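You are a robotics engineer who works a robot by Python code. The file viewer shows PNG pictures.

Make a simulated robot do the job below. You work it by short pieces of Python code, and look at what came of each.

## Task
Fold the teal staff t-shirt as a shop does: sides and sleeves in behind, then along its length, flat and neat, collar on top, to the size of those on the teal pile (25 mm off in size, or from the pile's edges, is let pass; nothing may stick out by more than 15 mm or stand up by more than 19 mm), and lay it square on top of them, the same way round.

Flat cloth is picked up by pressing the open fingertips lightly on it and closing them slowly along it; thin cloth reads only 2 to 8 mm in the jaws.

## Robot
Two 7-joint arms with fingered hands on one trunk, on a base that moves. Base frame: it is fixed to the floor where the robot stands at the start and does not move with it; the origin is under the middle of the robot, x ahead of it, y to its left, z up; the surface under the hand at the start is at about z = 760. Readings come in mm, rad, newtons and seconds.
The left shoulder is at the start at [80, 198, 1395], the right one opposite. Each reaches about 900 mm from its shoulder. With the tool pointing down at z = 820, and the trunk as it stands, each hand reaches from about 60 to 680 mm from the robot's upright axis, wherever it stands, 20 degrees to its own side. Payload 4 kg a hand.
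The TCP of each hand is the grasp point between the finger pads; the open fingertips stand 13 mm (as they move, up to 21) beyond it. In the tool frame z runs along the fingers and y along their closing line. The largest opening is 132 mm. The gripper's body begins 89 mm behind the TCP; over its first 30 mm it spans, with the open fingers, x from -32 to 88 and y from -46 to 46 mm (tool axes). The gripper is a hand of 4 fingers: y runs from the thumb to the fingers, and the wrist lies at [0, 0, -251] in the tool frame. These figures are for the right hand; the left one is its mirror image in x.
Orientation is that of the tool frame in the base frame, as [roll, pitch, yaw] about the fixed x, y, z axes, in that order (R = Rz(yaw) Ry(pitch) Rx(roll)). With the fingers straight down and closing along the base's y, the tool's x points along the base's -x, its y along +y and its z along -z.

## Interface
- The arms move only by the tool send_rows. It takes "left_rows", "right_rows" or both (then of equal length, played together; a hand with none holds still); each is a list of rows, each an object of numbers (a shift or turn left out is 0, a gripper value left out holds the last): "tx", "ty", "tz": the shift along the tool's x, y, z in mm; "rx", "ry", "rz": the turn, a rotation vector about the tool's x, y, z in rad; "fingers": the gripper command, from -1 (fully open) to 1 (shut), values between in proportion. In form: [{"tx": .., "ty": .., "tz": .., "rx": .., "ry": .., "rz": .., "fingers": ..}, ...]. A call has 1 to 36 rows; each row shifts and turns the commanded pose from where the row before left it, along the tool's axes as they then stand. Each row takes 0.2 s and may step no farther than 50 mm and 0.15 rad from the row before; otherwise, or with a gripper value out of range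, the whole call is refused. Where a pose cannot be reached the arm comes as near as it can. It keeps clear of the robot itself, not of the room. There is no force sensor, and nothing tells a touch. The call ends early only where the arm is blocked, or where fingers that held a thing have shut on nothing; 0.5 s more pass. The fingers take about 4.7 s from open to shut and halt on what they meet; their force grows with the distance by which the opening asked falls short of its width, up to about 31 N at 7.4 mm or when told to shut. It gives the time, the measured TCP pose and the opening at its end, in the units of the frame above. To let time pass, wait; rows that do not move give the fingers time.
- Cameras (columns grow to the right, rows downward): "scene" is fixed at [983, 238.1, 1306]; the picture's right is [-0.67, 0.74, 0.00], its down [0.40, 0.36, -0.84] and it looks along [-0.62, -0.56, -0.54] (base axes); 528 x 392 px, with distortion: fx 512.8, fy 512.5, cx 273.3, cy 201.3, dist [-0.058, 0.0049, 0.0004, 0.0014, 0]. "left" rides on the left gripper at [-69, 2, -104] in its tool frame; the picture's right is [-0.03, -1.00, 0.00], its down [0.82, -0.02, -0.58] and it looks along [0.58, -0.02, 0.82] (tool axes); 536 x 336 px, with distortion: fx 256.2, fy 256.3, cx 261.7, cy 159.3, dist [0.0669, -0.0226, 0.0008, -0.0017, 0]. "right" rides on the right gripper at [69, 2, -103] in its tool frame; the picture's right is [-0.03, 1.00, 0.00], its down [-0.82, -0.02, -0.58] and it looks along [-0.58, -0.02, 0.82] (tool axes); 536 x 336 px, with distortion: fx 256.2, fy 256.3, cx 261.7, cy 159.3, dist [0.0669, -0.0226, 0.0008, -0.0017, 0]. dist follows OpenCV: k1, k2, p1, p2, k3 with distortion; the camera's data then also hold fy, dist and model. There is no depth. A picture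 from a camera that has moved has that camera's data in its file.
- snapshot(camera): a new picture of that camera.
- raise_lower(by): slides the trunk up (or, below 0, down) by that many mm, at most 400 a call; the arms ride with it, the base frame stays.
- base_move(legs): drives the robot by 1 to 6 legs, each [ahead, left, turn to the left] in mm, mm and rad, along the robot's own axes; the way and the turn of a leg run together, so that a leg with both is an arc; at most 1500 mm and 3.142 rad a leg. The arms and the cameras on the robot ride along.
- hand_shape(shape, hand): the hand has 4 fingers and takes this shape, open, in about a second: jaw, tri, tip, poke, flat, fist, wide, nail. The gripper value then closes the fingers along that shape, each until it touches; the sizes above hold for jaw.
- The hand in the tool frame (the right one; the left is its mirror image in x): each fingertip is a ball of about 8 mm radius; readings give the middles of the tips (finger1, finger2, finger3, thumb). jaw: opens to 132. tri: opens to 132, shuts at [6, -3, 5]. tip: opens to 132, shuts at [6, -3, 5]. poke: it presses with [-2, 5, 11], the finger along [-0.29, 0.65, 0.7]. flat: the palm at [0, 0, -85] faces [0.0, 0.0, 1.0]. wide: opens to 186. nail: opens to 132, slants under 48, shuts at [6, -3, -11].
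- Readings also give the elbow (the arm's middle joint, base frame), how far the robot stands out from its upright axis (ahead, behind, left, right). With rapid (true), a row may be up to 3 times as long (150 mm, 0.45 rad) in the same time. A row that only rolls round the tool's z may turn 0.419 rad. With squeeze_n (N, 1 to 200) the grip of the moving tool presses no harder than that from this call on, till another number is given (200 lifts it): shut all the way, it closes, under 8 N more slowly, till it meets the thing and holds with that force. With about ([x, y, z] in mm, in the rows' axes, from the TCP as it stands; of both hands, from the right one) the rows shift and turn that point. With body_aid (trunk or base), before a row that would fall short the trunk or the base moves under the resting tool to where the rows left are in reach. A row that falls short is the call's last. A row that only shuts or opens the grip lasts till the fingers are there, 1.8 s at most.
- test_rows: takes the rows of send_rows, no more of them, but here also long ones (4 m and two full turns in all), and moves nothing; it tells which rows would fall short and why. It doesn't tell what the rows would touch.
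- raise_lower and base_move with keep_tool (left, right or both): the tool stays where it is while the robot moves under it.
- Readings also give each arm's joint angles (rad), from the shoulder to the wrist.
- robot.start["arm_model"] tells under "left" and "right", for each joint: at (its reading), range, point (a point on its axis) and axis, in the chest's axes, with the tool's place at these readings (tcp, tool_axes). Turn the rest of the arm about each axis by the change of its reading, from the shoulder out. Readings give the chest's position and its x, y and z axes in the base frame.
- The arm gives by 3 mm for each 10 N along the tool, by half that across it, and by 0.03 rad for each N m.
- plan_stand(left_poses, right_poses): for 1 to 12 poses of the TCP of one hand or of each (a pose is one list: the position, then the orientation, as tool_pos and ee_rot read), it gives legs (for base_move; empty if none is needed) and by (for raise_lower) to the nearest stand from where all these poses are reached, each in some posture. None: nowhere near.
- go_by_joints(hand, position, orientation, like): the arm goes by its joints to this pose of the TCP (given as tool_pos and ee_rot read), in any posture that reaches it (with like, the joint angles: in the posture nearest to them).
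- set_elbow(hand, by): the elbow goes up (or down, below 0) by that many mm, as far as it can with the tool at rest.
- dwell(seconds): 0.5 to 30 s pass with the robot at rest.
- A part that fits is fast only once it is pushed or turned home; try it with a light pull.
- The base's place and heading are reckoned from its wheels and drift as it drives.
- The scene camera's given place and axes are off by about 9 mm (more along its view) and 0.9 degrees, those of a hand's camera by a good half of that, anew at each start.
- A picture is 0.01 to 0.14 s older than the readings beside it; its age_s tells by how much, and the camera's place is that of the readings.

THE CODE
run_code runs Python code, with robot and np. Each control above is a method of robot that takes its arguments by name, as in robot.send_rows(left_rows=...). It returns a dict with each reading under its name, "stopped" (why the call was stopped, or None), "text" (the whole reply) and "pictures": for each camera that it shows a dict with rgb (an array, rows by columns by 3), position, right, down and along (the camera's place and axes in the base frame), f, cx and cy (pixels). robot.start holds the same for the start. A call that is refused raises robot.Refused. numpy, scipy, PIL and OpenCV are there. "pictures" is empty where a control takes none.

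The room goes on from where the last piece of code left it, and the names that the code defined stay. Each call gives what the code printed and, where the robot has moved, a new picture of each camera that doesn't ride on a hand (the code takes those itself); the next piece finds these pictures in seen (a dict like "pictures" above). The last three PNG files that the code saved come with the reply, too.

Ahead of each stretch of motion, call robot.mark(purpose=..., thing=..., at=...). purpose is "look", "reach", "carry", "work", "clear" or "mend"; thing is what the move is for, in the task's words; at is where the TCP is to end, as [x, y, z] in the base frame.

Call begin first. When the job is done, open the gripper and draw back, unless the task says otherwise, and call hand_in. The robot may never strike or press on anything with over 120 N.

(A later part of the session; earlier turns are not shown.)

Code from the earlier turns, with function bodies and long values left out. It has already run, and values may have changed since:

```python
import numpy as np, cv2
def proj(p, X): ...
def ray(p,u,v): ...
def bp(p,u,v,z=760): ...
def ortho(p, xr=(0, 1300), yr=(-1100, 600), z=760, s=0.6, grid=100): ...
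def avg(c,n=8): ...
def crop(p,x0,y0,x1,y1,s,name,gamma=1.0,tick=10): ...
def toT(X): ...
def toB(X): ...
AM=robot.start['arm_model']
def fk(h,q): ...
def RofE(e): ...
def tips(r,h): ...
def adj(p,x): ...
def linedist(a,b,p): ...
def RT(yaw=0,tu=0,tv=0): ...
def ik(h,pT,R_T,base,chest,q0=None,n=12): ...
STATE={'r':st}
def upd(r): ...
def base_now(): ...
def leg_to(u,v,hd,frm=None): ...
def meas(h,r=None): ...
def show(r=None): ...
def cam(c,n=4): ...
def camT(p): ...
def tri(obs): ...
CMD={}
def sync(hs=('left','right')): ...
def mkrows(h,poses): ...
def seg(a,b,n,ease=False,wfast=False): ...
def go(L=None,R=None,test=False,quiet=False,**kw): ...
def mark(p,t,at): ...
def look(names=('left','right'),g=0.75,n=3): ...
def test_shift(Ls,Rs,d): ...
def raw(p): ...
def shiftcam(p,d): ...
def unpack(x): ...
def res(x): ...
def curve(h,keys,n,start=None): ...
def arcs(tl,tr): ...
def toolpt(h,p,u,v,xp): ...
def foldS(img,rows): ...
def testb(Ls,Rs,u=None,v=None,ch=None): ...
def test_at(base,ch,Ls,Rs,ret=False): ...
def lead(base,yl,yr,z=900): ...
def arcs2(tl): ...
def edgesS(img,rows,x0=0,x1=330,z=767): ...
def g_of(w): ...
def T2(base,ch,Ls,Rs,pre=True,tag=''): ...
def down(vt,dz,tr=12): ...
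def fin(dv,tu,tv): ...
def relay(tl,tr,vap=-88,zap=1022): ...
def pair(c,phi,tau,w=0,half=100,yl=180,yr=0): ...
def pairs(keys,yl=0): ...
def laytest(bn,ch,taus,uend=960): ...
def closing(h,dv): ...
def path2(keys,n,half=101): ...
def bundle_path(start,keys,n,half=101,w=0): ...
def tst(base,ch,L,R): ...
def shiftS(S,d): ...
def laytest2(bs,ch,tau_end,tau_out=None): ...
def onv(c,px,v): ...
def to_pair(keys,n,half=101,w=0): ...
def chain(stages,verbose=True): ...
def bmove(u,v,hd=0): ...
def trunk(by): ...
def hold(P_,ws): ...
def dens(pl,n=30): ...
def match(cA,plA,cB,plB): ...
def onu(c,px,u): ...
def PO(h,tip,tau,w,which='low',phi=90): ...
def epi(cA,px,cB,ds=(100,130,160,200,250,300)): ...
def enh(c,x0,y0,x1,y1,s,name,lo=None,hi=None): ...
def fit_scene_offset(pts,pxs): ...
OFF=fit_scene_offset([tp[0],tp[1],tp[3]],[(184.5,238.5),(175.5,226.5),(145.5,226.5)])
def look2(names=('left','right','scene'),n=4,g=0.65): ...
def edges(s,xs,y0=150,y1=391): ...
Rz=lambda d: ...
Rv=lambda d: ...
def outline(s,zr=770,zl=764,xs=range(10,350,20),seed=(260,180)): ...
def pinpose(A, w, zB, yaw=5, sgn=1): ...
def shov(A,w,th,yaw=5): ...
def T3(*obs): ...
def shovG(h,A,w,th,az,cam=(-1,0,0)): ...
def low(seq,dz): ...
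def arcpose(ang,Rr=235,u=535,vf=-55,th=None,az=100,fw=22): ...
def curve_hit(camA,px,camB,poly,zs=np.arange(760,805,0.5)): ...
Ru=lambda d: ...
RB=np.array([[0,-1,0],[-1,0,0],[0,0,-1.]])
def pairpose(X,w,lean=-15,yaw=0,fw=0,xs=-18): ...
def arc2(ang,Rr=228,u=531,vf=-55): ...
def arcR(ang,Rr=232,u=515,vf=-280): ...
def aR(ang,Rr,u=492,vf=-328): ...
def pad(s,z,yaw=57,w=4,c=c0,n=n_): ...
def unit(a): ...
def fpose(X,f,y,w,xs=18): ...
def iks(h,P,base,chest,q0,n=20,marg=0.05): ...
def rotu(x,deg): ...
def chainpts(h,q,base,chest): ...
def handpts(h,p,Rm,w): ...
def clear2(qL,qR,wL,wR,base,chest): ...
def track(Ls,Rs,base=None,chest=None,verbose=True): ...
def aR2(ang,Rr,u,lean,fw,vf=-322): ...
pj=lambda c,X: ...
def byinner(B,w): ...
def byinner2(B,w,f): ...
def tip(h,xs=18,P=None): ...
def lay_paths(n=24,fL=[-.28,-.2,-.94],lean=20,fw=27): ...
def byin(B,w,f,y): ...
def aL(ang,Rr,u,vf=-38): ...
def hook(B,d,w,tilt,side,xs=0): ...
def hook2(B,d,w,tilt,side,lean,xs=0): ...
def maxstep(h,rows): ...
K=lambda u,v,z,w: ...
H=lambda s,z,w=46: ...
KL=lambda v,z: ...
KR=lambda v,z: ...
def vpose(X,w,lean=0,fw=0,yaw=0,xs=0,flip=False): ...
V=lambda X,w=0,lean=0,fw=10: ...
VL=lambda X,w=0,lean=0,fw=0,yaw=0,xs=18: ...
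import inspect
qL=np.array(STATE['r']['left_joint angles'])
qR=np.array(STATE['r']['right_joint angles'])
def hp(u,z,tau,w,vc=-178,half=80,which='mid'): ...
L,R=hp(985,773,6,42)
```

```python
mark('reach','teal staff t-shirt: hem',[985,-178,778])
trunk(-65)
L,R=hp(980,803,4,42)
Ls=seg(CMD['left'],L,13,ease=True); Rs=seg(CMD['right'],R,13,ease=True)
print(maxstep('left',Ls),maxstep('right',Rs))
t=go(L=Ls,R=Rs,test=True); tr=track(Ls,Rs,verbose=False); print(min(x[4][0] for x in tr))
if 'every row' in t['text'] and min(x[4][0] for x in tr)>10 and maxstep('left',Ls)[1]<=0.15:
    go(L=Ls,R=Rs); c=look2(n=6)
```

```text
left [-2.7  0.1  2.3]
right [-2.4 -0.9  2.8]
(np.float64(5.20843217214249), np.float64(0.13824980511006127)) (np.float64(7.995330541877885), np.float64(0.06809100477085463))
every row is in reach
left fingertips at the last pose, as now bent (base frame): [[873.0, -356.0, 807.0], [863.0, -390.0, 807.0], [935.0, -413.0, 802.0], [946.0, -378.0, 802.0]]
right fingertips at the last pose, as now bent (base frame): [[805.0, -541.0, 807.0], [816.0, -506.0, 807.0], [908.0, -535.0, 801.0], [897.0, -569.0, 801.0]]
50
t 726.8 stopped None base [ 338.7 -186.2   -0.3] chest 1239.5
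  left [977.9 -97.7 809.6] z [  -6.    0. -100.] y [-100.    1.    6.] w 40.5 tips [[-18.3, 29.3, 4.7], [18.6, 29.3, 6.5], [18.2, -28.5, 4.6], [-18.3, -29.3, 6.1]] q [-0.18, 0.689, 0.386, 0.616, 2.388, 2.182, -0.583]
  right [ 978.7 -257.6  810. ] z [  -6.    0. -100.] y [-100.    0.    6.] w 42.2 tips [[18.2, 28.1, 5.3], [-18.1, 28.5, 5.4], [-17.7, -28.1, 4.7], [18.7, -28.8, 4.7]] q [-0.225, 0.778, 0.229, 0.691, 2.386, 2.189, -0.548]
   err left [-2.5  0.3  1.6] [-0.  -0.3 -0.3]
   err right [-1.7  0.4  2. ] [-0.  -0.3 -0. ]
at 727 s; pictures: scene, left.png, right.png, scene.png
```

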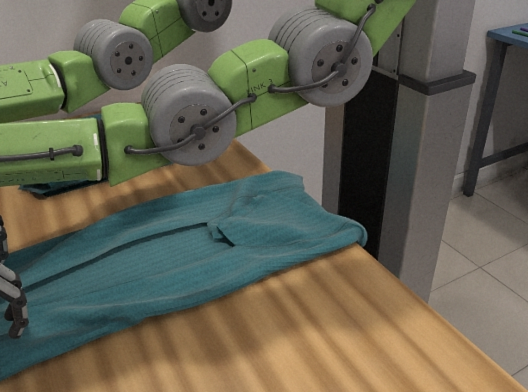

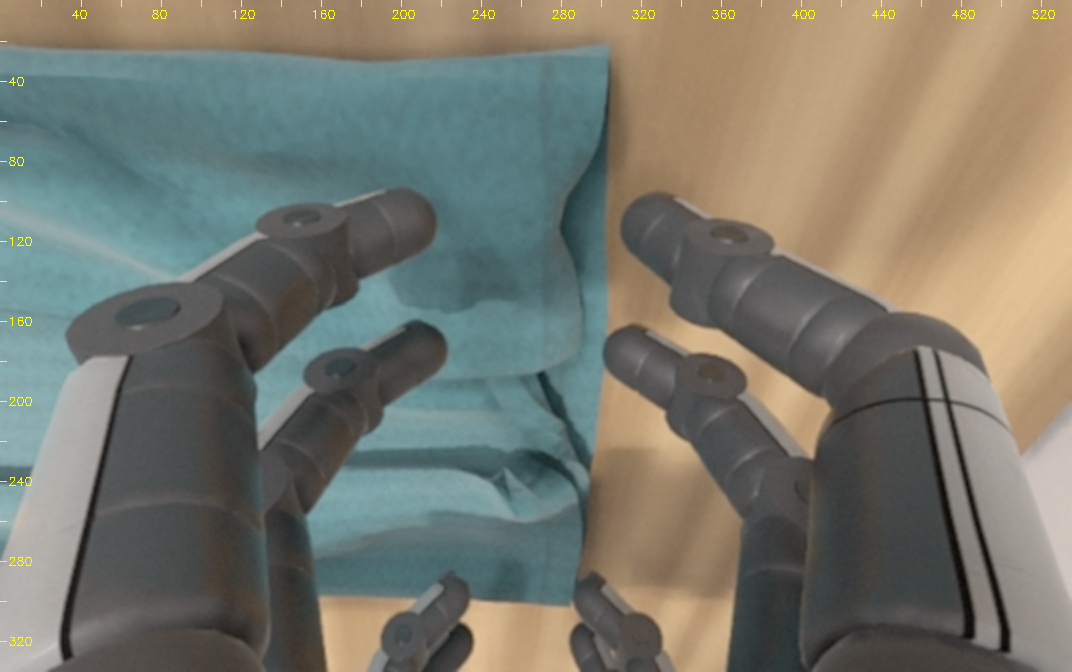

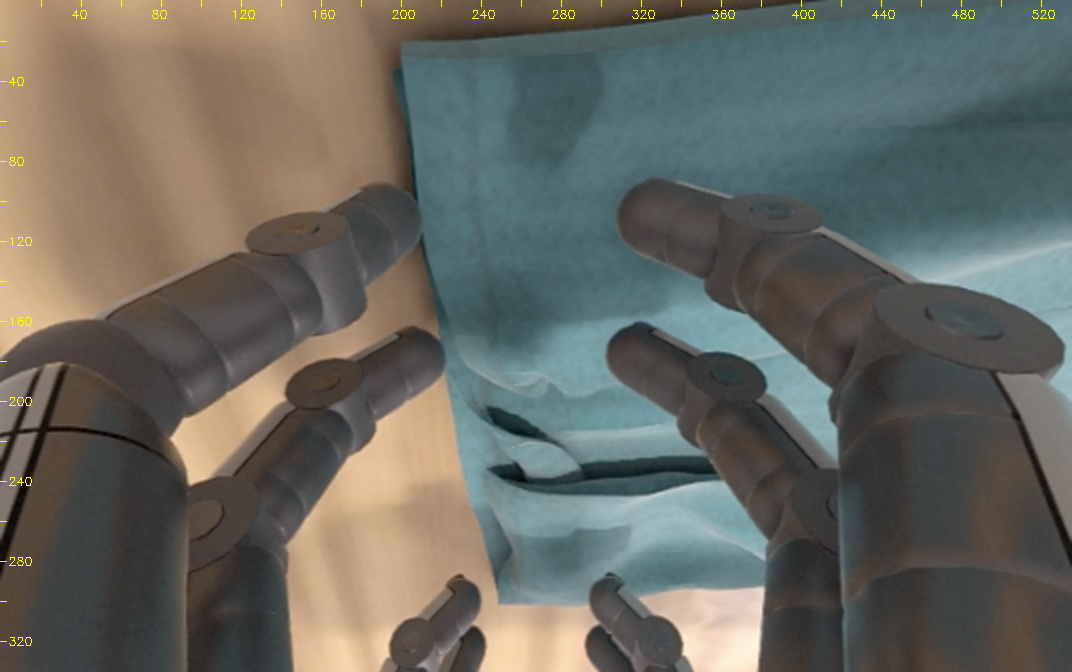

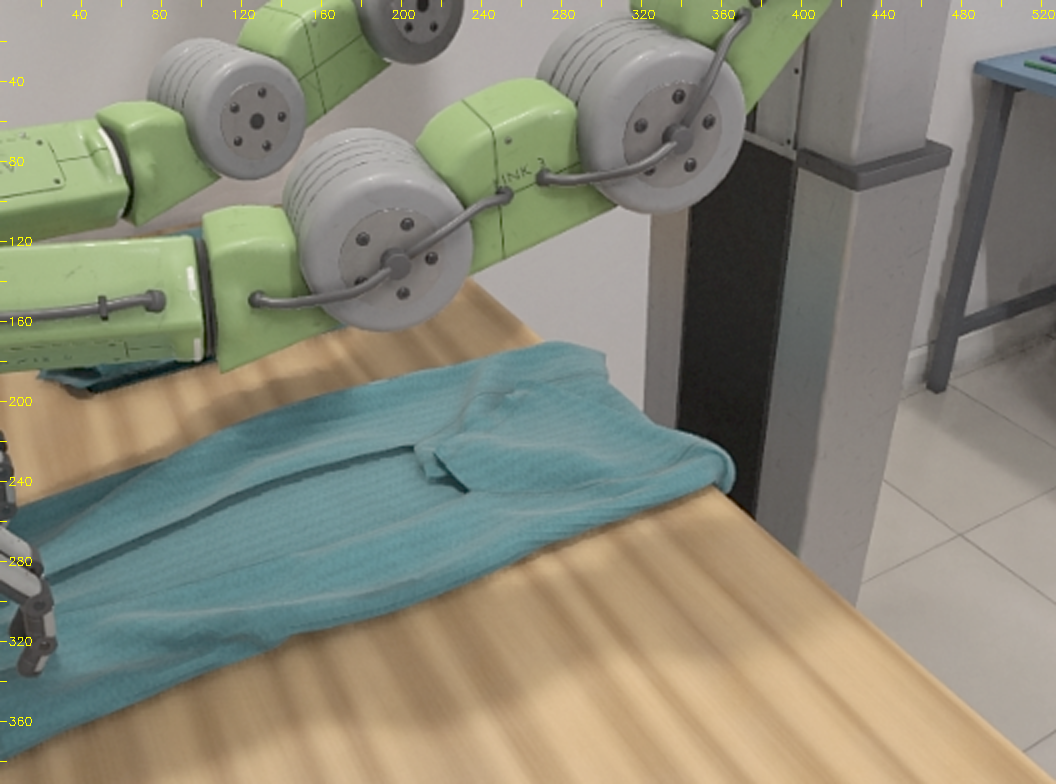

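```python
cl,cr=c['left'],c['right']
print('Lcorner',tri([(cl,(303,22)),(cr,(247,301))]))
print('Rcorner',tri([(cl,(284,301)),(cr,(200,21))]))
for p in [(303,22),(302,100),(302,160),(298,200),(293,240),(280,110),(289,160),(284,180),(200,30),(100,26),(0,23)]: print('L',p,bp(cl,*p,z=763),bp(cl,*p,z=770))
for p in [(200,21),(197,36),(205,90),(215,150),(228,200),(236,230),(300,13),(400,2)]: print('R',p,bp(cr,*p,z=763),bp(cr,*p,z=770))
enh(cl,160,0,340,320,3,'a.png'); enh(cr,180,0,400,320,3,'b.png')
```

```text
Lcorner (array([994.8, -47.8, 773.7]), [2.1, 2.1])
Rcorner (array([1002.1, -304.2,  775.2]), [1.6, 1.6])
L (303, 22) [993.5 -49.1 763. ] [992.9 -48.2 770. ]
L (302, 100) [997.5 -90.2 763. ] [996.8 -87.3 770. ]
L (302, 160) [1002.3 -134.3  763. ] [1001.3 -129.4  770. ]
L (298, 200) [1003.2 -173.   763. ] [1002.2 -166.3  770. ]
L (293, 240) [1003.4 -222.2  763. ] [1002.4 -213.2  770. ]
L (280, 110) [984.7 -97.2 763. ] [984.5 -94.1 770. ]
L (289, 160) [ 993.2 -134.9  763. ] [ 992.7 -130.   770. ]
L (284, 180) [ 990.9 -153.4  763. ] [ 990.5 -147.6  770. ]
L (200, 30) [940.  -54.3 763. ] [942.  -53.2 770. ]
L (100, 26) [887.  -54.7 763. ] [891.5 -53.6 770. ]
L (0, 23) [833.5 -55.6 763. ] [840.5 -54.4 770. ]
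R (200, 21) [1005.6 -302.6  763. ] [1004.5 -303.5  770. ]
R (197, 36) [1008.2 -296.1  763. ] [1007.  -297.3  770. ]
R (205, 90) [1008.7 -268.2  763. ] [1007.5 -270.8  770. ]
R (215, 150) [1008.4 -227.   763. ] [1007.2 -231.6  770. ]
R (228, 200) [1004.3 -180.3  763. ] [1003.3 -187.1  770. ]
R (236, 230) [1000.9 -144.7  763. ] [1000.1 -153.2  770. ]
R (300, 13) [ 956.2 -304.7  763. ] [ 957.5 -305.5  770. ]
R (400, 2) [ 907.2 -307.2  763. ] [ 910.9 -307.9  770. ]
at 727 s; pictures: a.png, b.png
```

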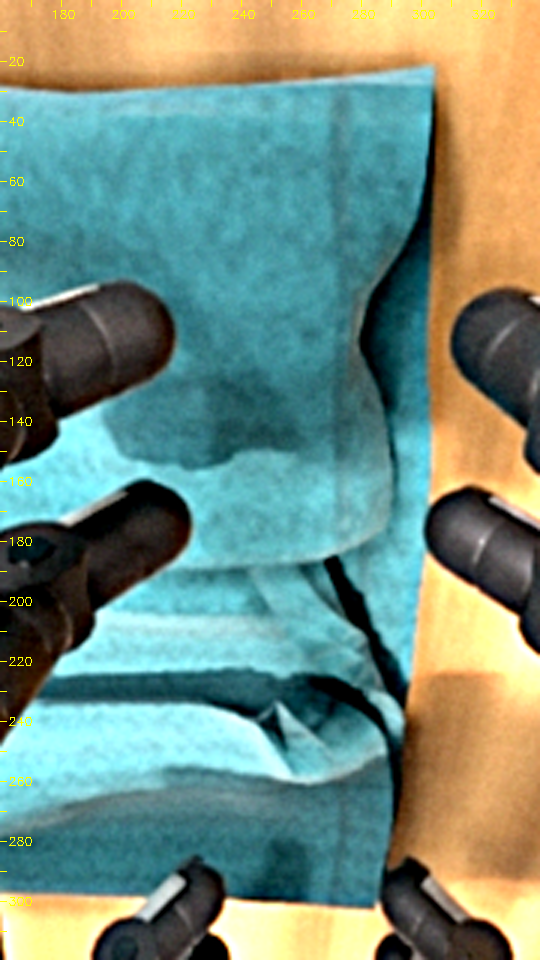

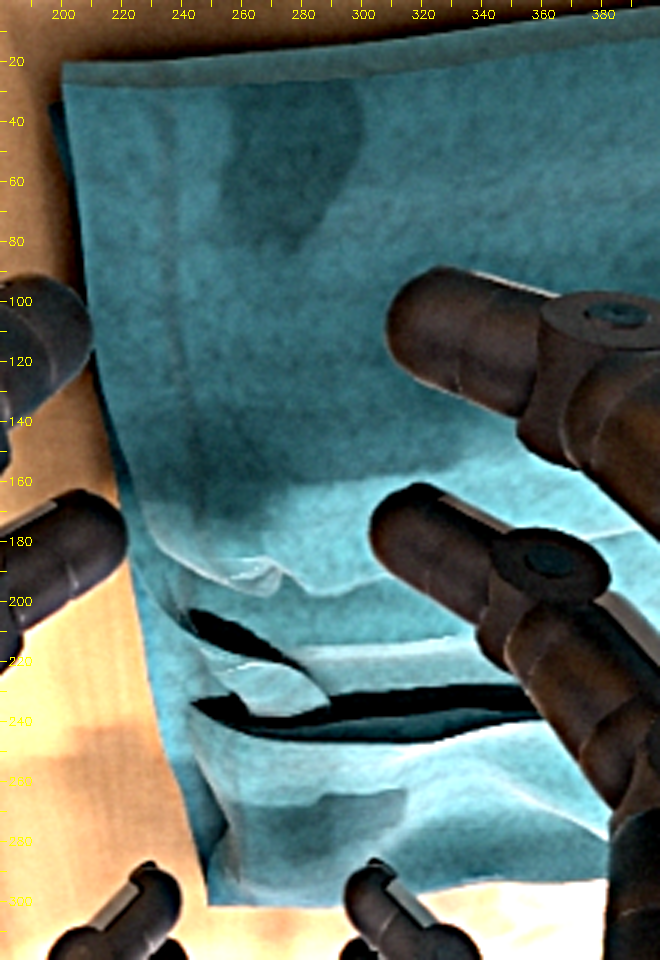

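```python
uL,uR=978,986
def hp2(uL,uR,z,tau,w,vL=-98,vR=-258): return PO('left',[uL,vL,z],tau,w,'mid'),PO('right',[uR,vR,z],tau,w,'mid')
L,R=hp2(uL,uR,770.5,6,42)
Ls=seg(CMD['left'],L,4,ease=True)+[L]; Rs=seg(CMD['right'],R,4,ease=True)+[R]
for w_ in [38.5,35,31.5,28,24.5,21,17,13,9,4,0,0]:
    f=min(1,(42-w_)/34)
    a,b_=hp2(uL-9*f,uR-9*f,770.5-1.8*f,6+3*f,w_); Ls.append(a); Rs.append(b_)
t=go(L=Ls,R=Rs,test=True)
if 'every row' in t['text']:
    go(L=Ls,R=Rs); c=look2(n=6)
```

```text
every row is in reach
left fingertips at the last pose, as now bent (base frame): [[872.0, -355.0, 775.0], [861.0, -389.0, 774.0], [916.0, -407.0, 766.0], [926.0, -372.0, 765.0]]
right fingertips at the last pose, as now bent (base frame): [[822.0, -546.0, 775.0], [833.0, -511.0, 775.0], [885.0, -528.0, 766.0], [876.0, -563.0, 766.0]]
t 730.8 stopped None base [ 338.7 -186.2   -0.3] chest 1239.5
  left [969.3 -97.8 775.6] z [-15.   0. -99.] y [-99.   1.  15.] w 15.0 tips [[-18.0, 7.2, 1.5], [17.9, 8.9, 2.2], [18.1, -8.2, 2.2], [-19.1, -8.7, 1.8]] q [-0.178, 0.84, 0.202, 0.49, 2.47, 2.066, -0.518]
  right [ 977.5 -258.1  775.4] z [-15.   0. -99.] y [-99.  -0.  15.] w 12.6 tips [[18.1, 7.5, 2.5], [-18.2, 7.9, 2.0], [-18.2, -9.6, 2.1], [17.9, -8.3, 2.8]] q [-0.216, 1.07, -0.051, 0.421, 2.548, 1.934, -0.421]
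   err left [-0.5  0.2  2. ] [-0.  -0.4 -0.3]
   err right [-0.3 -0.1  1.8] [ 0.2 -0.1 -0. ]
at 731 s; pictures: scene, left.png, right.png, scene.png
```

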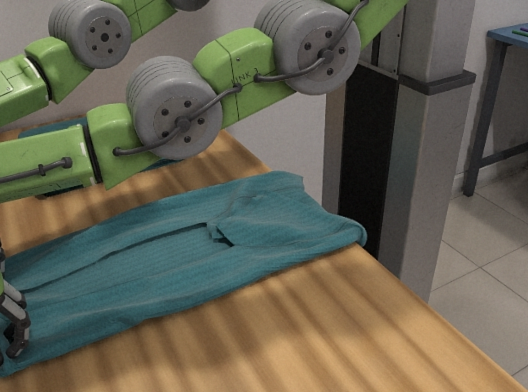

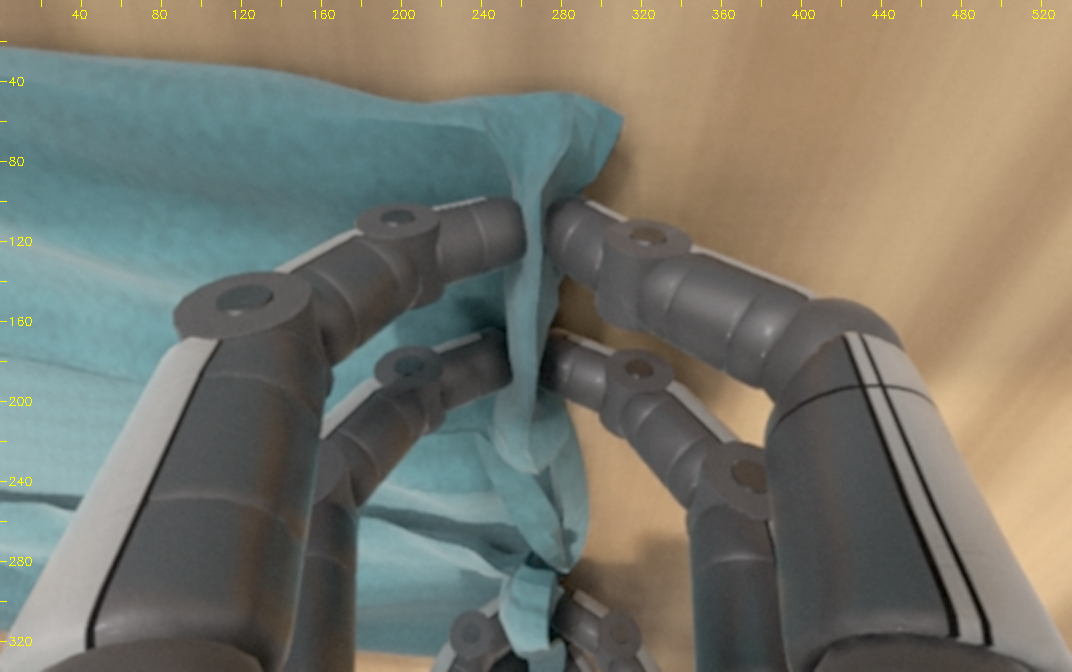

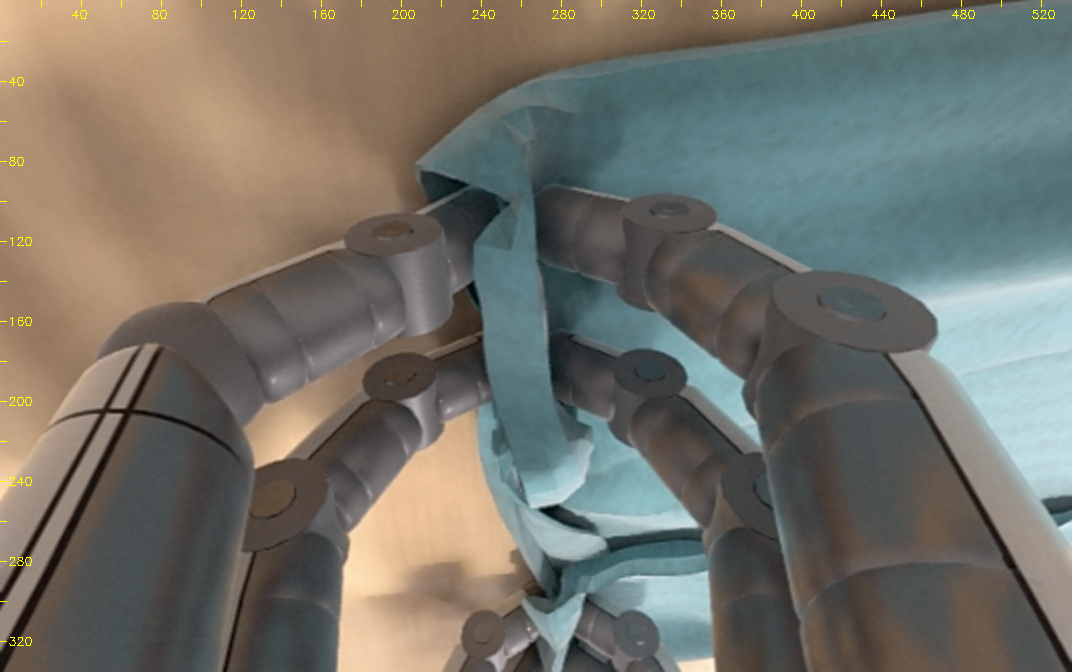

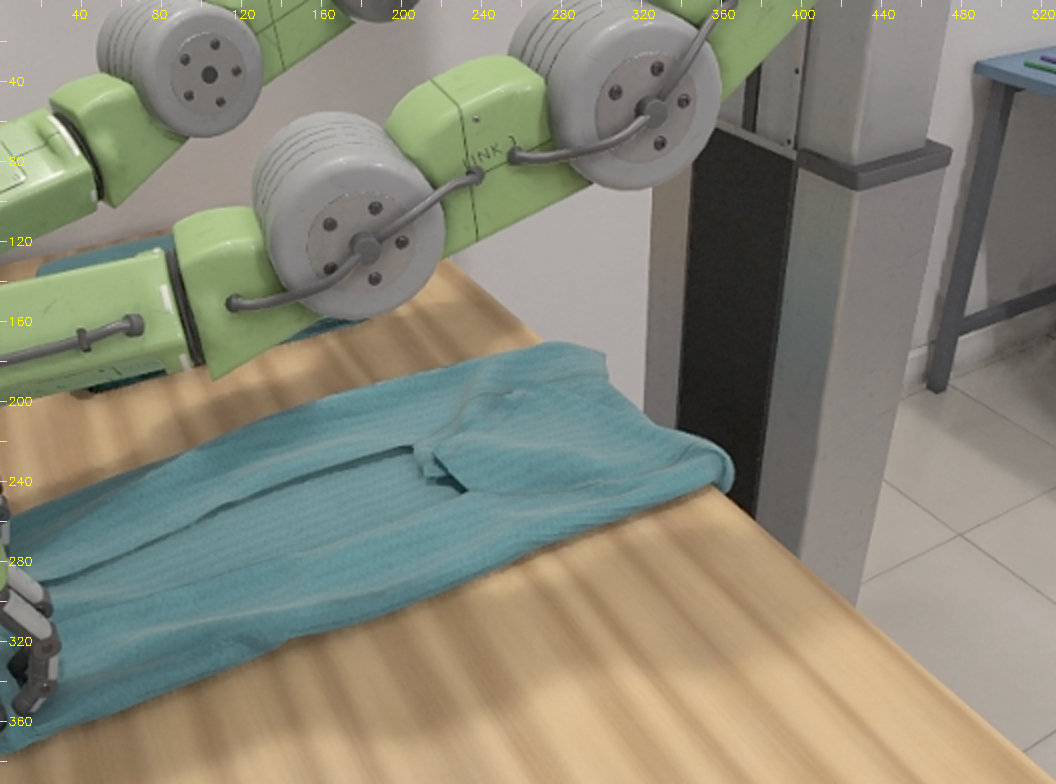

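```python
def hk(u,z,tau,dv=0,w=0): return hp2(u-4,u+4,z,tau,w,vL=-98+dv,vR=-258+dv)
keys=[(0.15,962,792,6),(0.35,925,845,-4),(0.68,835,925,-20),(1,742,972,-34)]
Ls=curve('left',[(k[0],*hk(*k[1:])[0]) for k in keys],22); Rs=curve('right',[(k[0],*hk(*k[1:])[1]) for k in keys],22)
t=go(L=Ls,R=Rs,test=True); tr=track(Ls,Rs,verbose=False); print([int(x[4][0]) for x in tr])
keys2=[(0.25,650,1015,-38,2),(0.55,545,930,-34,5),(0.85,460,830,-28,8),(1,435,792,-28,8)]
S0_=hk(742,1032,-34)
L2=[S0_[0]]+curve('left',[(k[0],*hk(*k[1:])[0]) for k in keys2],24,start=S0_[0]); R2=[S0_[1]]+curve('right',[(k[0],*hk(*k[1:])[1]) for k in keys2],24,start=S0_[1])
for bu in (40,0,-30): test_at((bu,-172,0),1300,L2,R2)
```

```text
every row is in reach
left fingertips at the last pose, as now bent (base frame): [[671.0, -292.0, 971.0], [658.0, -326.0, 970.0], [672.0, -330.0, 979.0], [683.0, -295.0, 980.0]]
right fingertips at the last pose, as now bent (base frame): [[620.0, -483.0, 972.0], [630.0, -448.0, 971.0], [643.0, -452.0, 981.0], [632.0, -486.0, 980.0]]
[50, 50, 50, 50, 50, 50, 50, 50, 50, 50, 50, 50, 50, 50, 50, 50, 50, 50, 50, 50, 50, 50]
(40, -172, 0) 1300 ['every row is in reach']
(0, -172, 0) 1300 ['every row is in reach']
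(-30, -172, 0) 1300 ['every row is in reach']
at 731 s; pictures: scene
```

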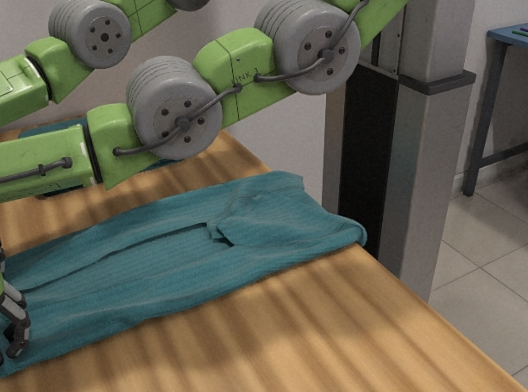

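```python
mark('work','teal staff t-shirt: lengthwise fold',[742,-178,1036])
go(L=Ls[:9],R=Rs[:9]); c=look2(n=4)
```

```text
t 733.5 stopped None base [ 338.7 -186.2   -0.3] chest 1239.5
  left [902.7 -97.9 867.2] z [ 12.  -0. -99.] y [-99.   1. -12.] w 14.6 tips [[-18.1, 7.5, 0.6], [18.2, 10.1, 1.0], [18.1, -8.2, 2.2], [-19.1, -8.7, 1.8]] q [-0.229, 0.073, 0.923, 1.047, 2.14, 2.487, -0.757]
  right [ 911.6 -258.6  867.2] z [ 12.  -0. -99.] y [-99.   0. -12.] w 12.6 tips [[18.1, 7.5, 2.5], [-18.2, 7.9, 2.0], [-18.3, -9.1, 3.7], [17.9, -8.3, 2.8]] q [-0.276, 0.204, 0.744, 1.112, 2.093, 2.534, -0.756]
   err left [-3.8  0.1  1.9] [-0.1 -0.1 -0.4]
   err right [-2.9 -0.6  1.9] [-0.2  0.1 -0.1]
at 734 s; pictures: scene, left.png, right.png, scene.png
```

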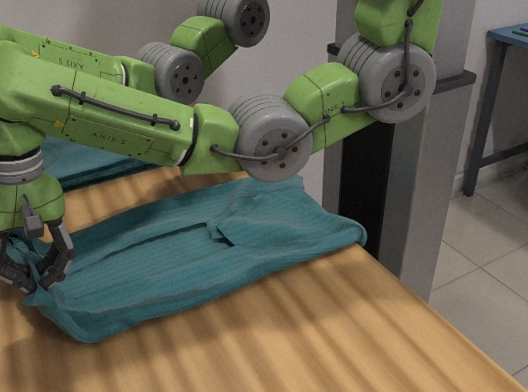

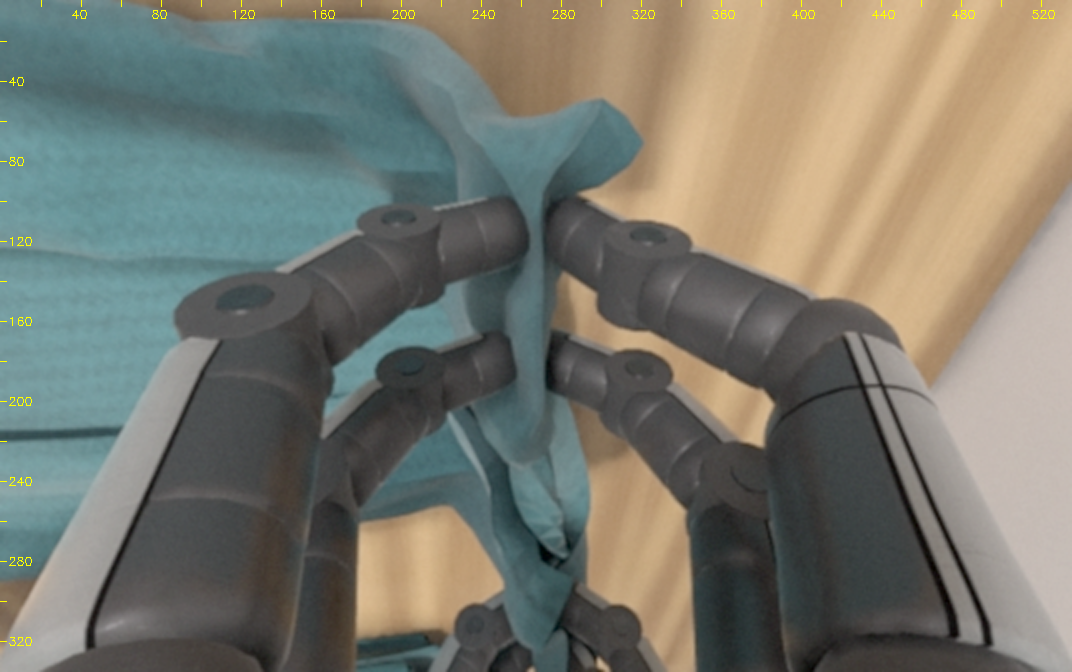

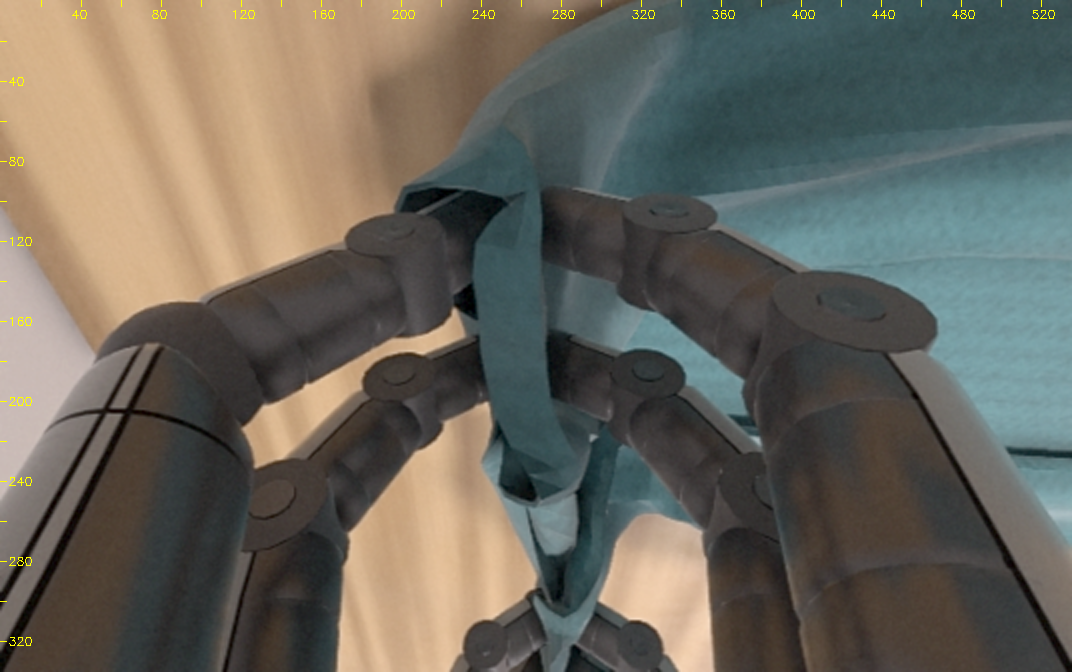

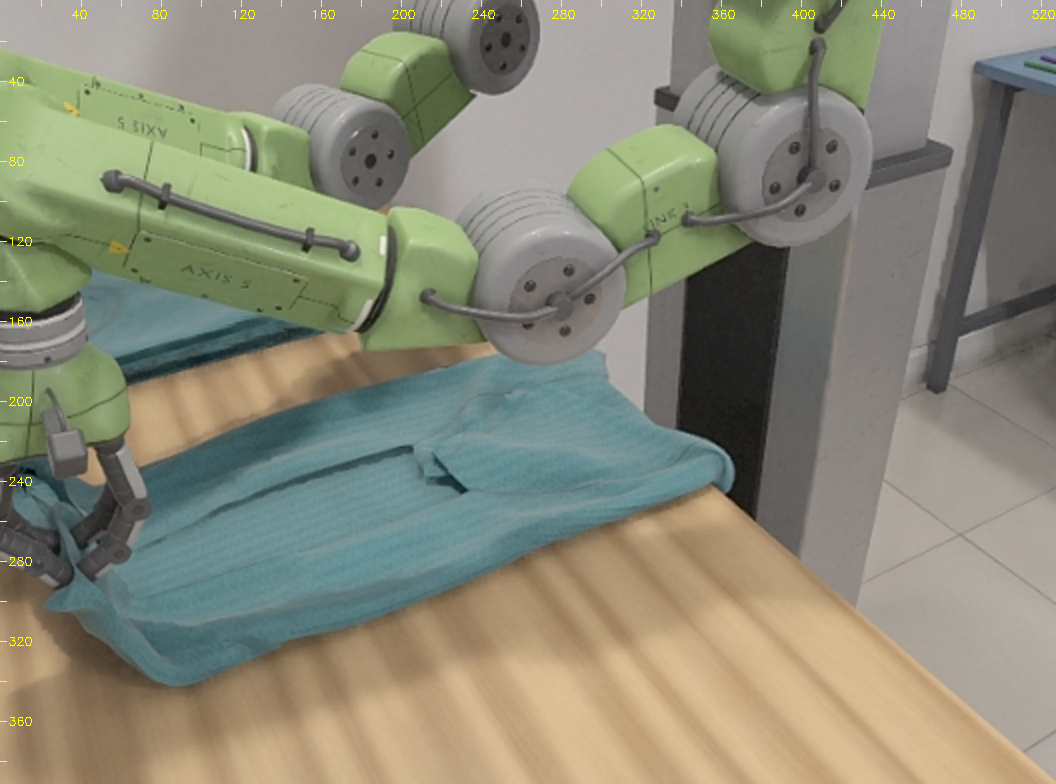

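```python
t=go(L=Ls[9:],R=Rs[9:],test=True)
if 'every row' in t['text']:
    go(L=Ls[9:],R=Rs[9:]); c=look2(n=4)
```

```text
every row is in reach
left fingertips at the last pose, as now bent (base frame): [[670.0, -292.0, 972.0], [658.0, -326.0, 971.0], [672.0, -330.0, 979.0], [683.0, -295.0, 980.0]]
right fingertips at the last pose, as now bent (base frame): [[620.0, -483.0, 972.0], [630.0, -448.0, 971.0], [644.0, -452.0, 980.0], [632.0, -487.0, 980.0]]
t 738.1 stopped None base [ 338.7 -186.2   -0.3] chest 1239.5
  left [731.6 -98.1 976.5] z [ 56.  -1. -83.] y [-83.   0. -56.] w 13.9 tips [[-18.0, 5.8, 1.1], [18.6, 7.7, 1.1], [18.0, -9.2, 2.9], [-19.1, -8.7, 1.8]] q [-0.557, -0.764, 1.124, 2.087, 1.873, 2.457, -0.581]
  right [ 739.9 -258.1  978.2] z [ 56.   0. -83.] y [-83.   0. -56.] w 12.2 tips [[18.1, 7.5, 2.5], [-17.8, 6.6, 1.7], [-18.3, -9.1, 3.7], [17.9, -8.3, 2.8]] q [-0.62, -0.654, 1.101, 2.026, 1.777, 2.538, -0.616]
   err left [-3.6 -0.1  0.4] [-0.2 -0.1 -0.3]
   err right [-3.3 -0.1  2.1] [ 0.1  0.1 -0.1]
at 741 s; pictures: scene, left.png, right.png, scene.png
```

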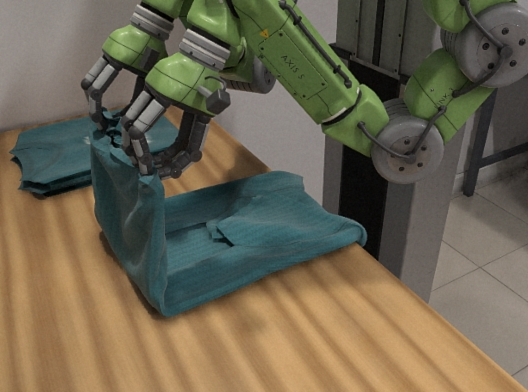

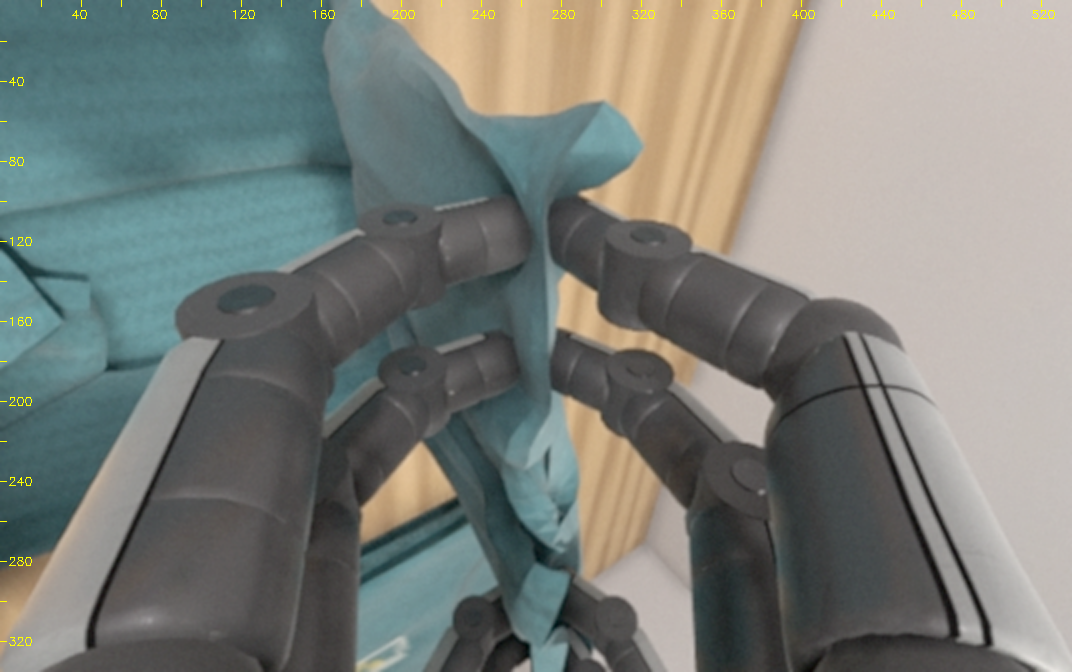

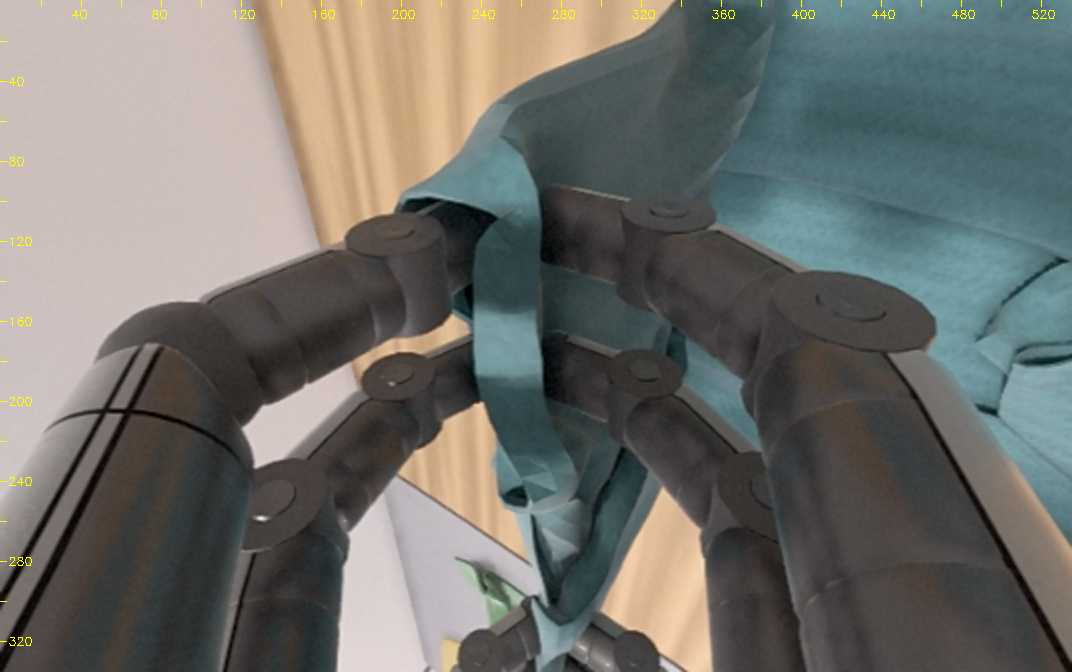

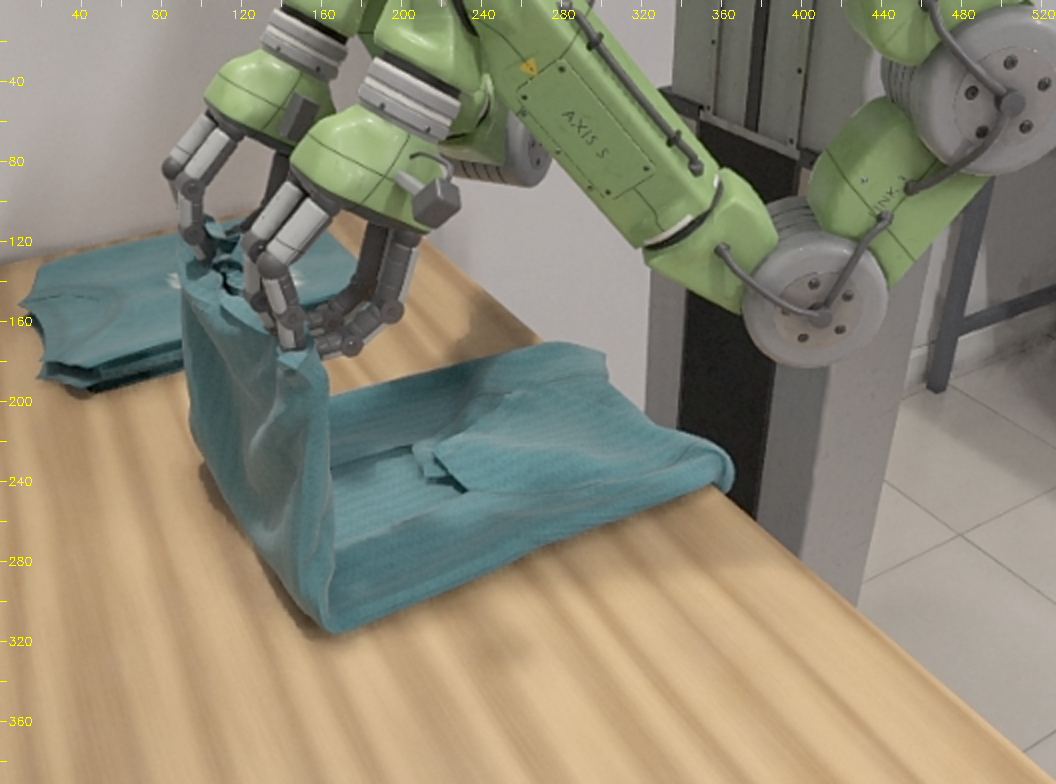

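```python
mark('work','teal staff t-shirt: lengthwise fold',[435,-170,795])
trunk(50)
r=upd(robot.base_move(legs=[leg_to(10,-174,0)],keep_tool='both'))
print(r['text'][:400]); old=dict(CMD); sync(); show()
for h in CMD: print(h,CMD[h][0]-old[h][0])
c=look2(n=6)
```

```text
left [-3.6  0.5 -0. ]
right [-2.7 -0.3  1.8]
time_s: 749.1
left_tool_pos: [673.1, -307.5, 1026.4]
left_ee_rot: [-2.541, 0.0, -1.868]
left_gripper_width: 13.9
left_shape: jaw
left_fingertips: [[-18.0, 5.8, 1.1], [18.6, 7.7, 1.1], [18.0, -9.2, 2.9], [-19.1, -8.7, 1.8]]
left_joint angles: [-0.237, 0.44, 0.663, 1.068, 2.384, 1.925, -0.424]
left_elbow: [299.0, -125.0, 1093.0]
right_tool_pos: [633.6, -463.6, 1026.8]
right_ee_rot: [-2.545, -0.002, 
t 749.1 stopped None base [  12.6 -170.3    0.2] chest 1289.0
  left [ 734.1  -93.4 1026.4] z [ 57.   0. -83.] y [-82.  -0. -57.] w 13.9 tips [[-18.0, 5.8, 1.1], [18.6, 7.7, 1.1], [18.0, -9.2, 2.9], [-19.1, -8.7, 1.8]] q [-0.237, 0.44, 0.663, 1.068, 2.384, 1.925, -0.424]
  right [ 742.8 -254.2 1026.8] z [ 56.   0. -83.] y [-83.  -1. -56.] w 11.9 tips [[17.4, 7.7, 2.9], [-17.8, 6.6, 1.7], [-17.0, -10.1, 2.7], [17.9, -8.3, 2.8]] q [-0.223, 0.506, 0.562, 1.11, 2.389, 1.936, -0.45]
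left [-1.1  4.6  0.3]
right [-0.4  3.8  0.7]
at 749 s; pictures: scene, left.png, right.png, scene.png
```

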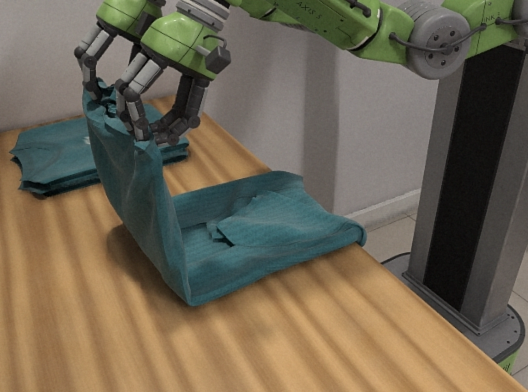

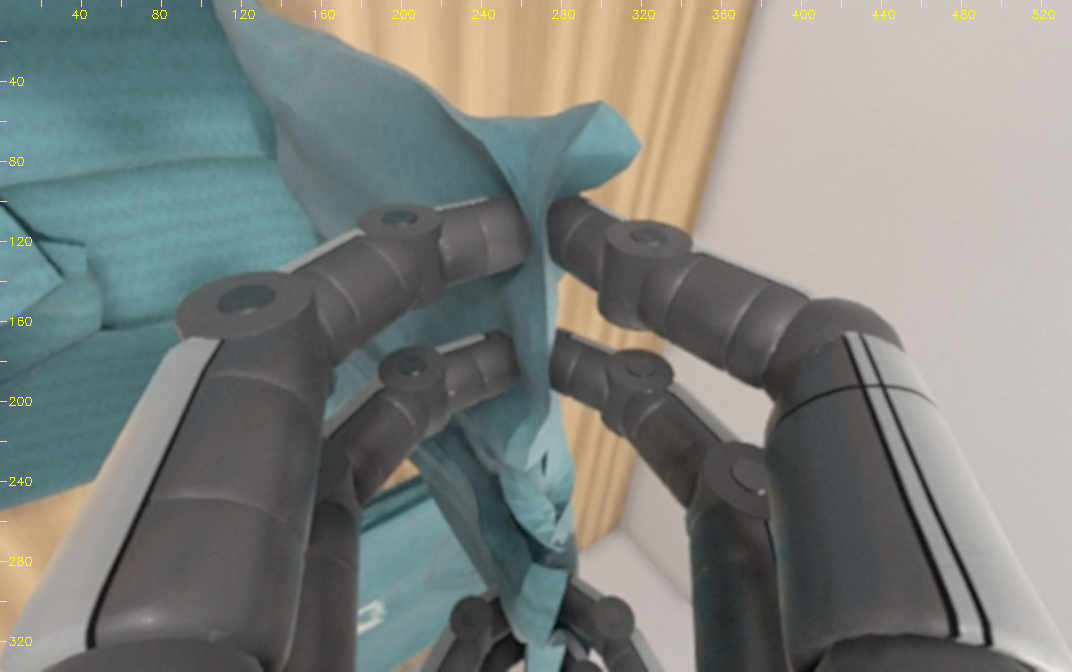

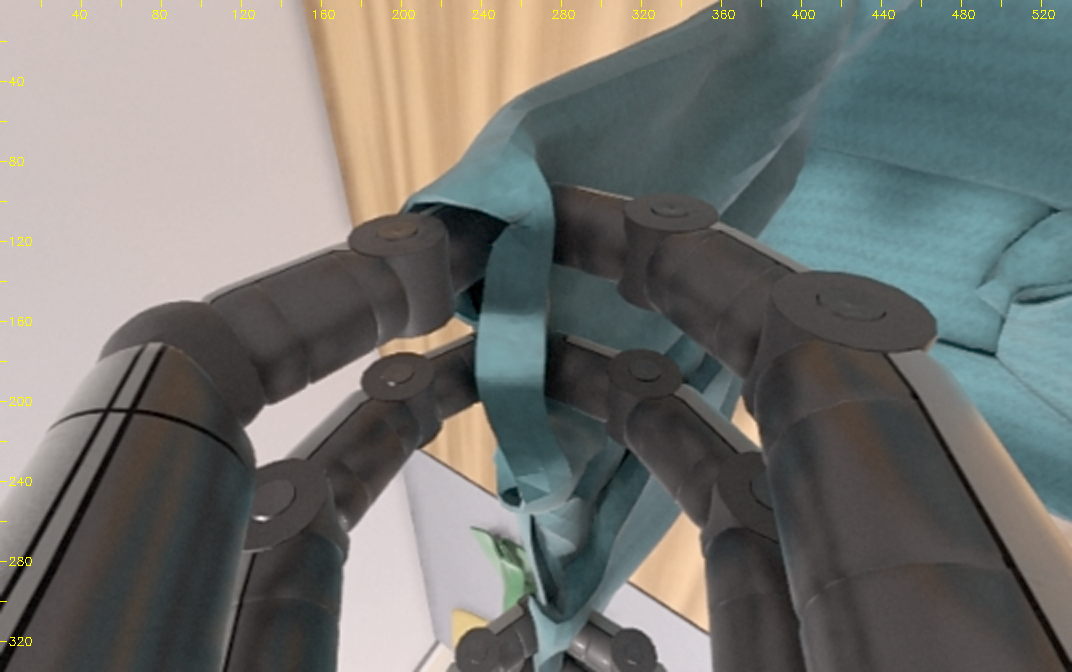

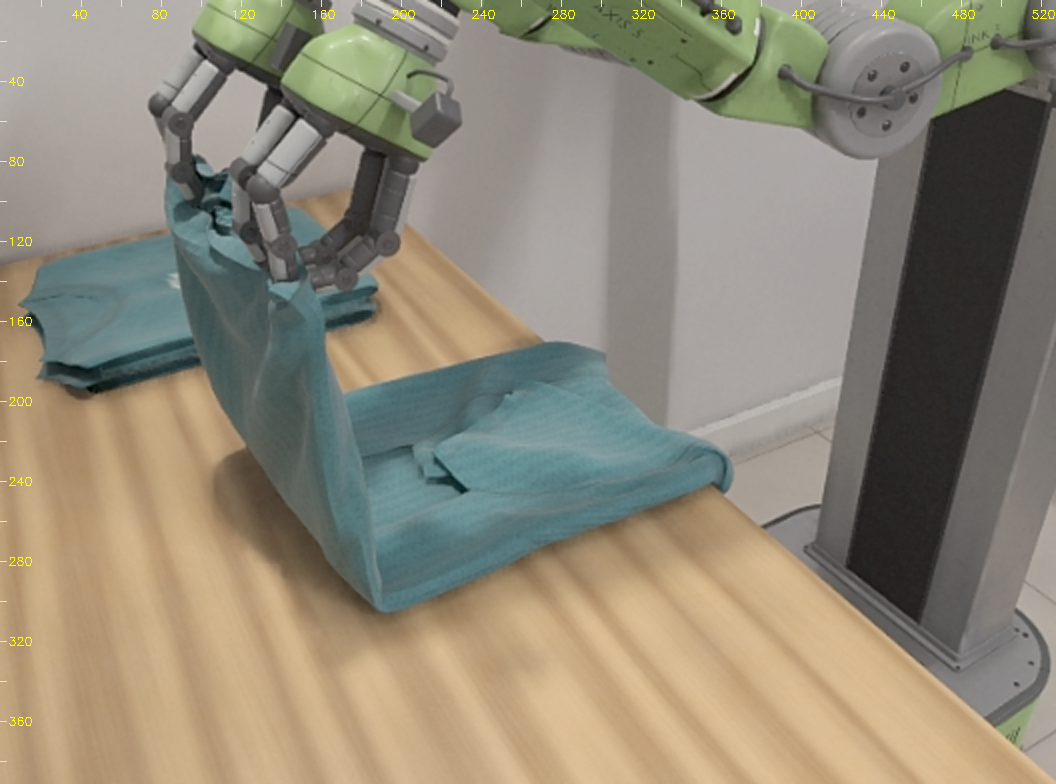

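```python
print(OFF)
keys2=[(0.35,660,1016,-38,5),(0.7,572,972,-35,6),(1,505,905,-27,7)]
Ls=curve('left',[(k[0],*hk(*k[1:])[0]) for k in keys2],16); Rs=curve('right',[(k[0],*hk(*k[1:])[1]) for k in keys2],16)
t=go(L=Ls,R=Rs,test=True); tr=track(Ls,Rs,verbose=False); print([int(x[4][0]) for x in tr])
if 'every row' in t['text']:
    go(L=Ls,R=Rs); c=look2(n=6)
```

```text
[-3.4 16. ]
every row is in reach
left fingertips at the last pose, as now bent (base frame): [[449.0, -216.0, 906.0], [437.0, -250.0, 905.0], [452.0, -255.0, 911.0], [463.0, -220.0, 912.0]]
right fingertips at the last pose, as now bent (base frame): [[398.0, -406.0, 903.0], [409.0, -372.0, 905.0], [424.0, -376.0, 911.0], [411.0, -410.0, 911.0]]
[51, 51, 50, 50, 50, 50, 50, 50, 50, 50, 50, 50, 50, 50, 50, 50]
t 753.6 stopped None base [  12.7 -170.2    0.2] chest 1289.0
  left [498.2 -90.7 910.1] z [ 45.  -0. -89.] y [-89.  -0. -45.] w 13.9 tips [[-18.0, 5.8, 1.1], [18.6, 7.7, 1.1], [17.8, -8.3, 3.2], [-19.1, -8.7, 1.8]] q [-0.379, -0.393, 0.827, 1.721, 2.244, 2.122, -0.415]
  right [ 506.4 -251.2  910.3] z [ 45.  -0. -89.] y [-89.   0. -45.] w 11.9 tips [[17.4, 7.7, 2.9], [-17.8, 6.6, 1.7], [-18.6, -8.7, 2.8], [18.6, -8.0, 2.0]] q [-0.377, -0.311, 0.733, 1.756, 2.22, 2.159, -0.436]
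   err left [-0.5  0.3  0.6] [-0.1  0.3 -0. ]
   err right [-0.3 -0.2  0.8] [ 0.   0.2 -0. ]
at 754 s; pictures: scene, left.png, right.png, scene.png
```

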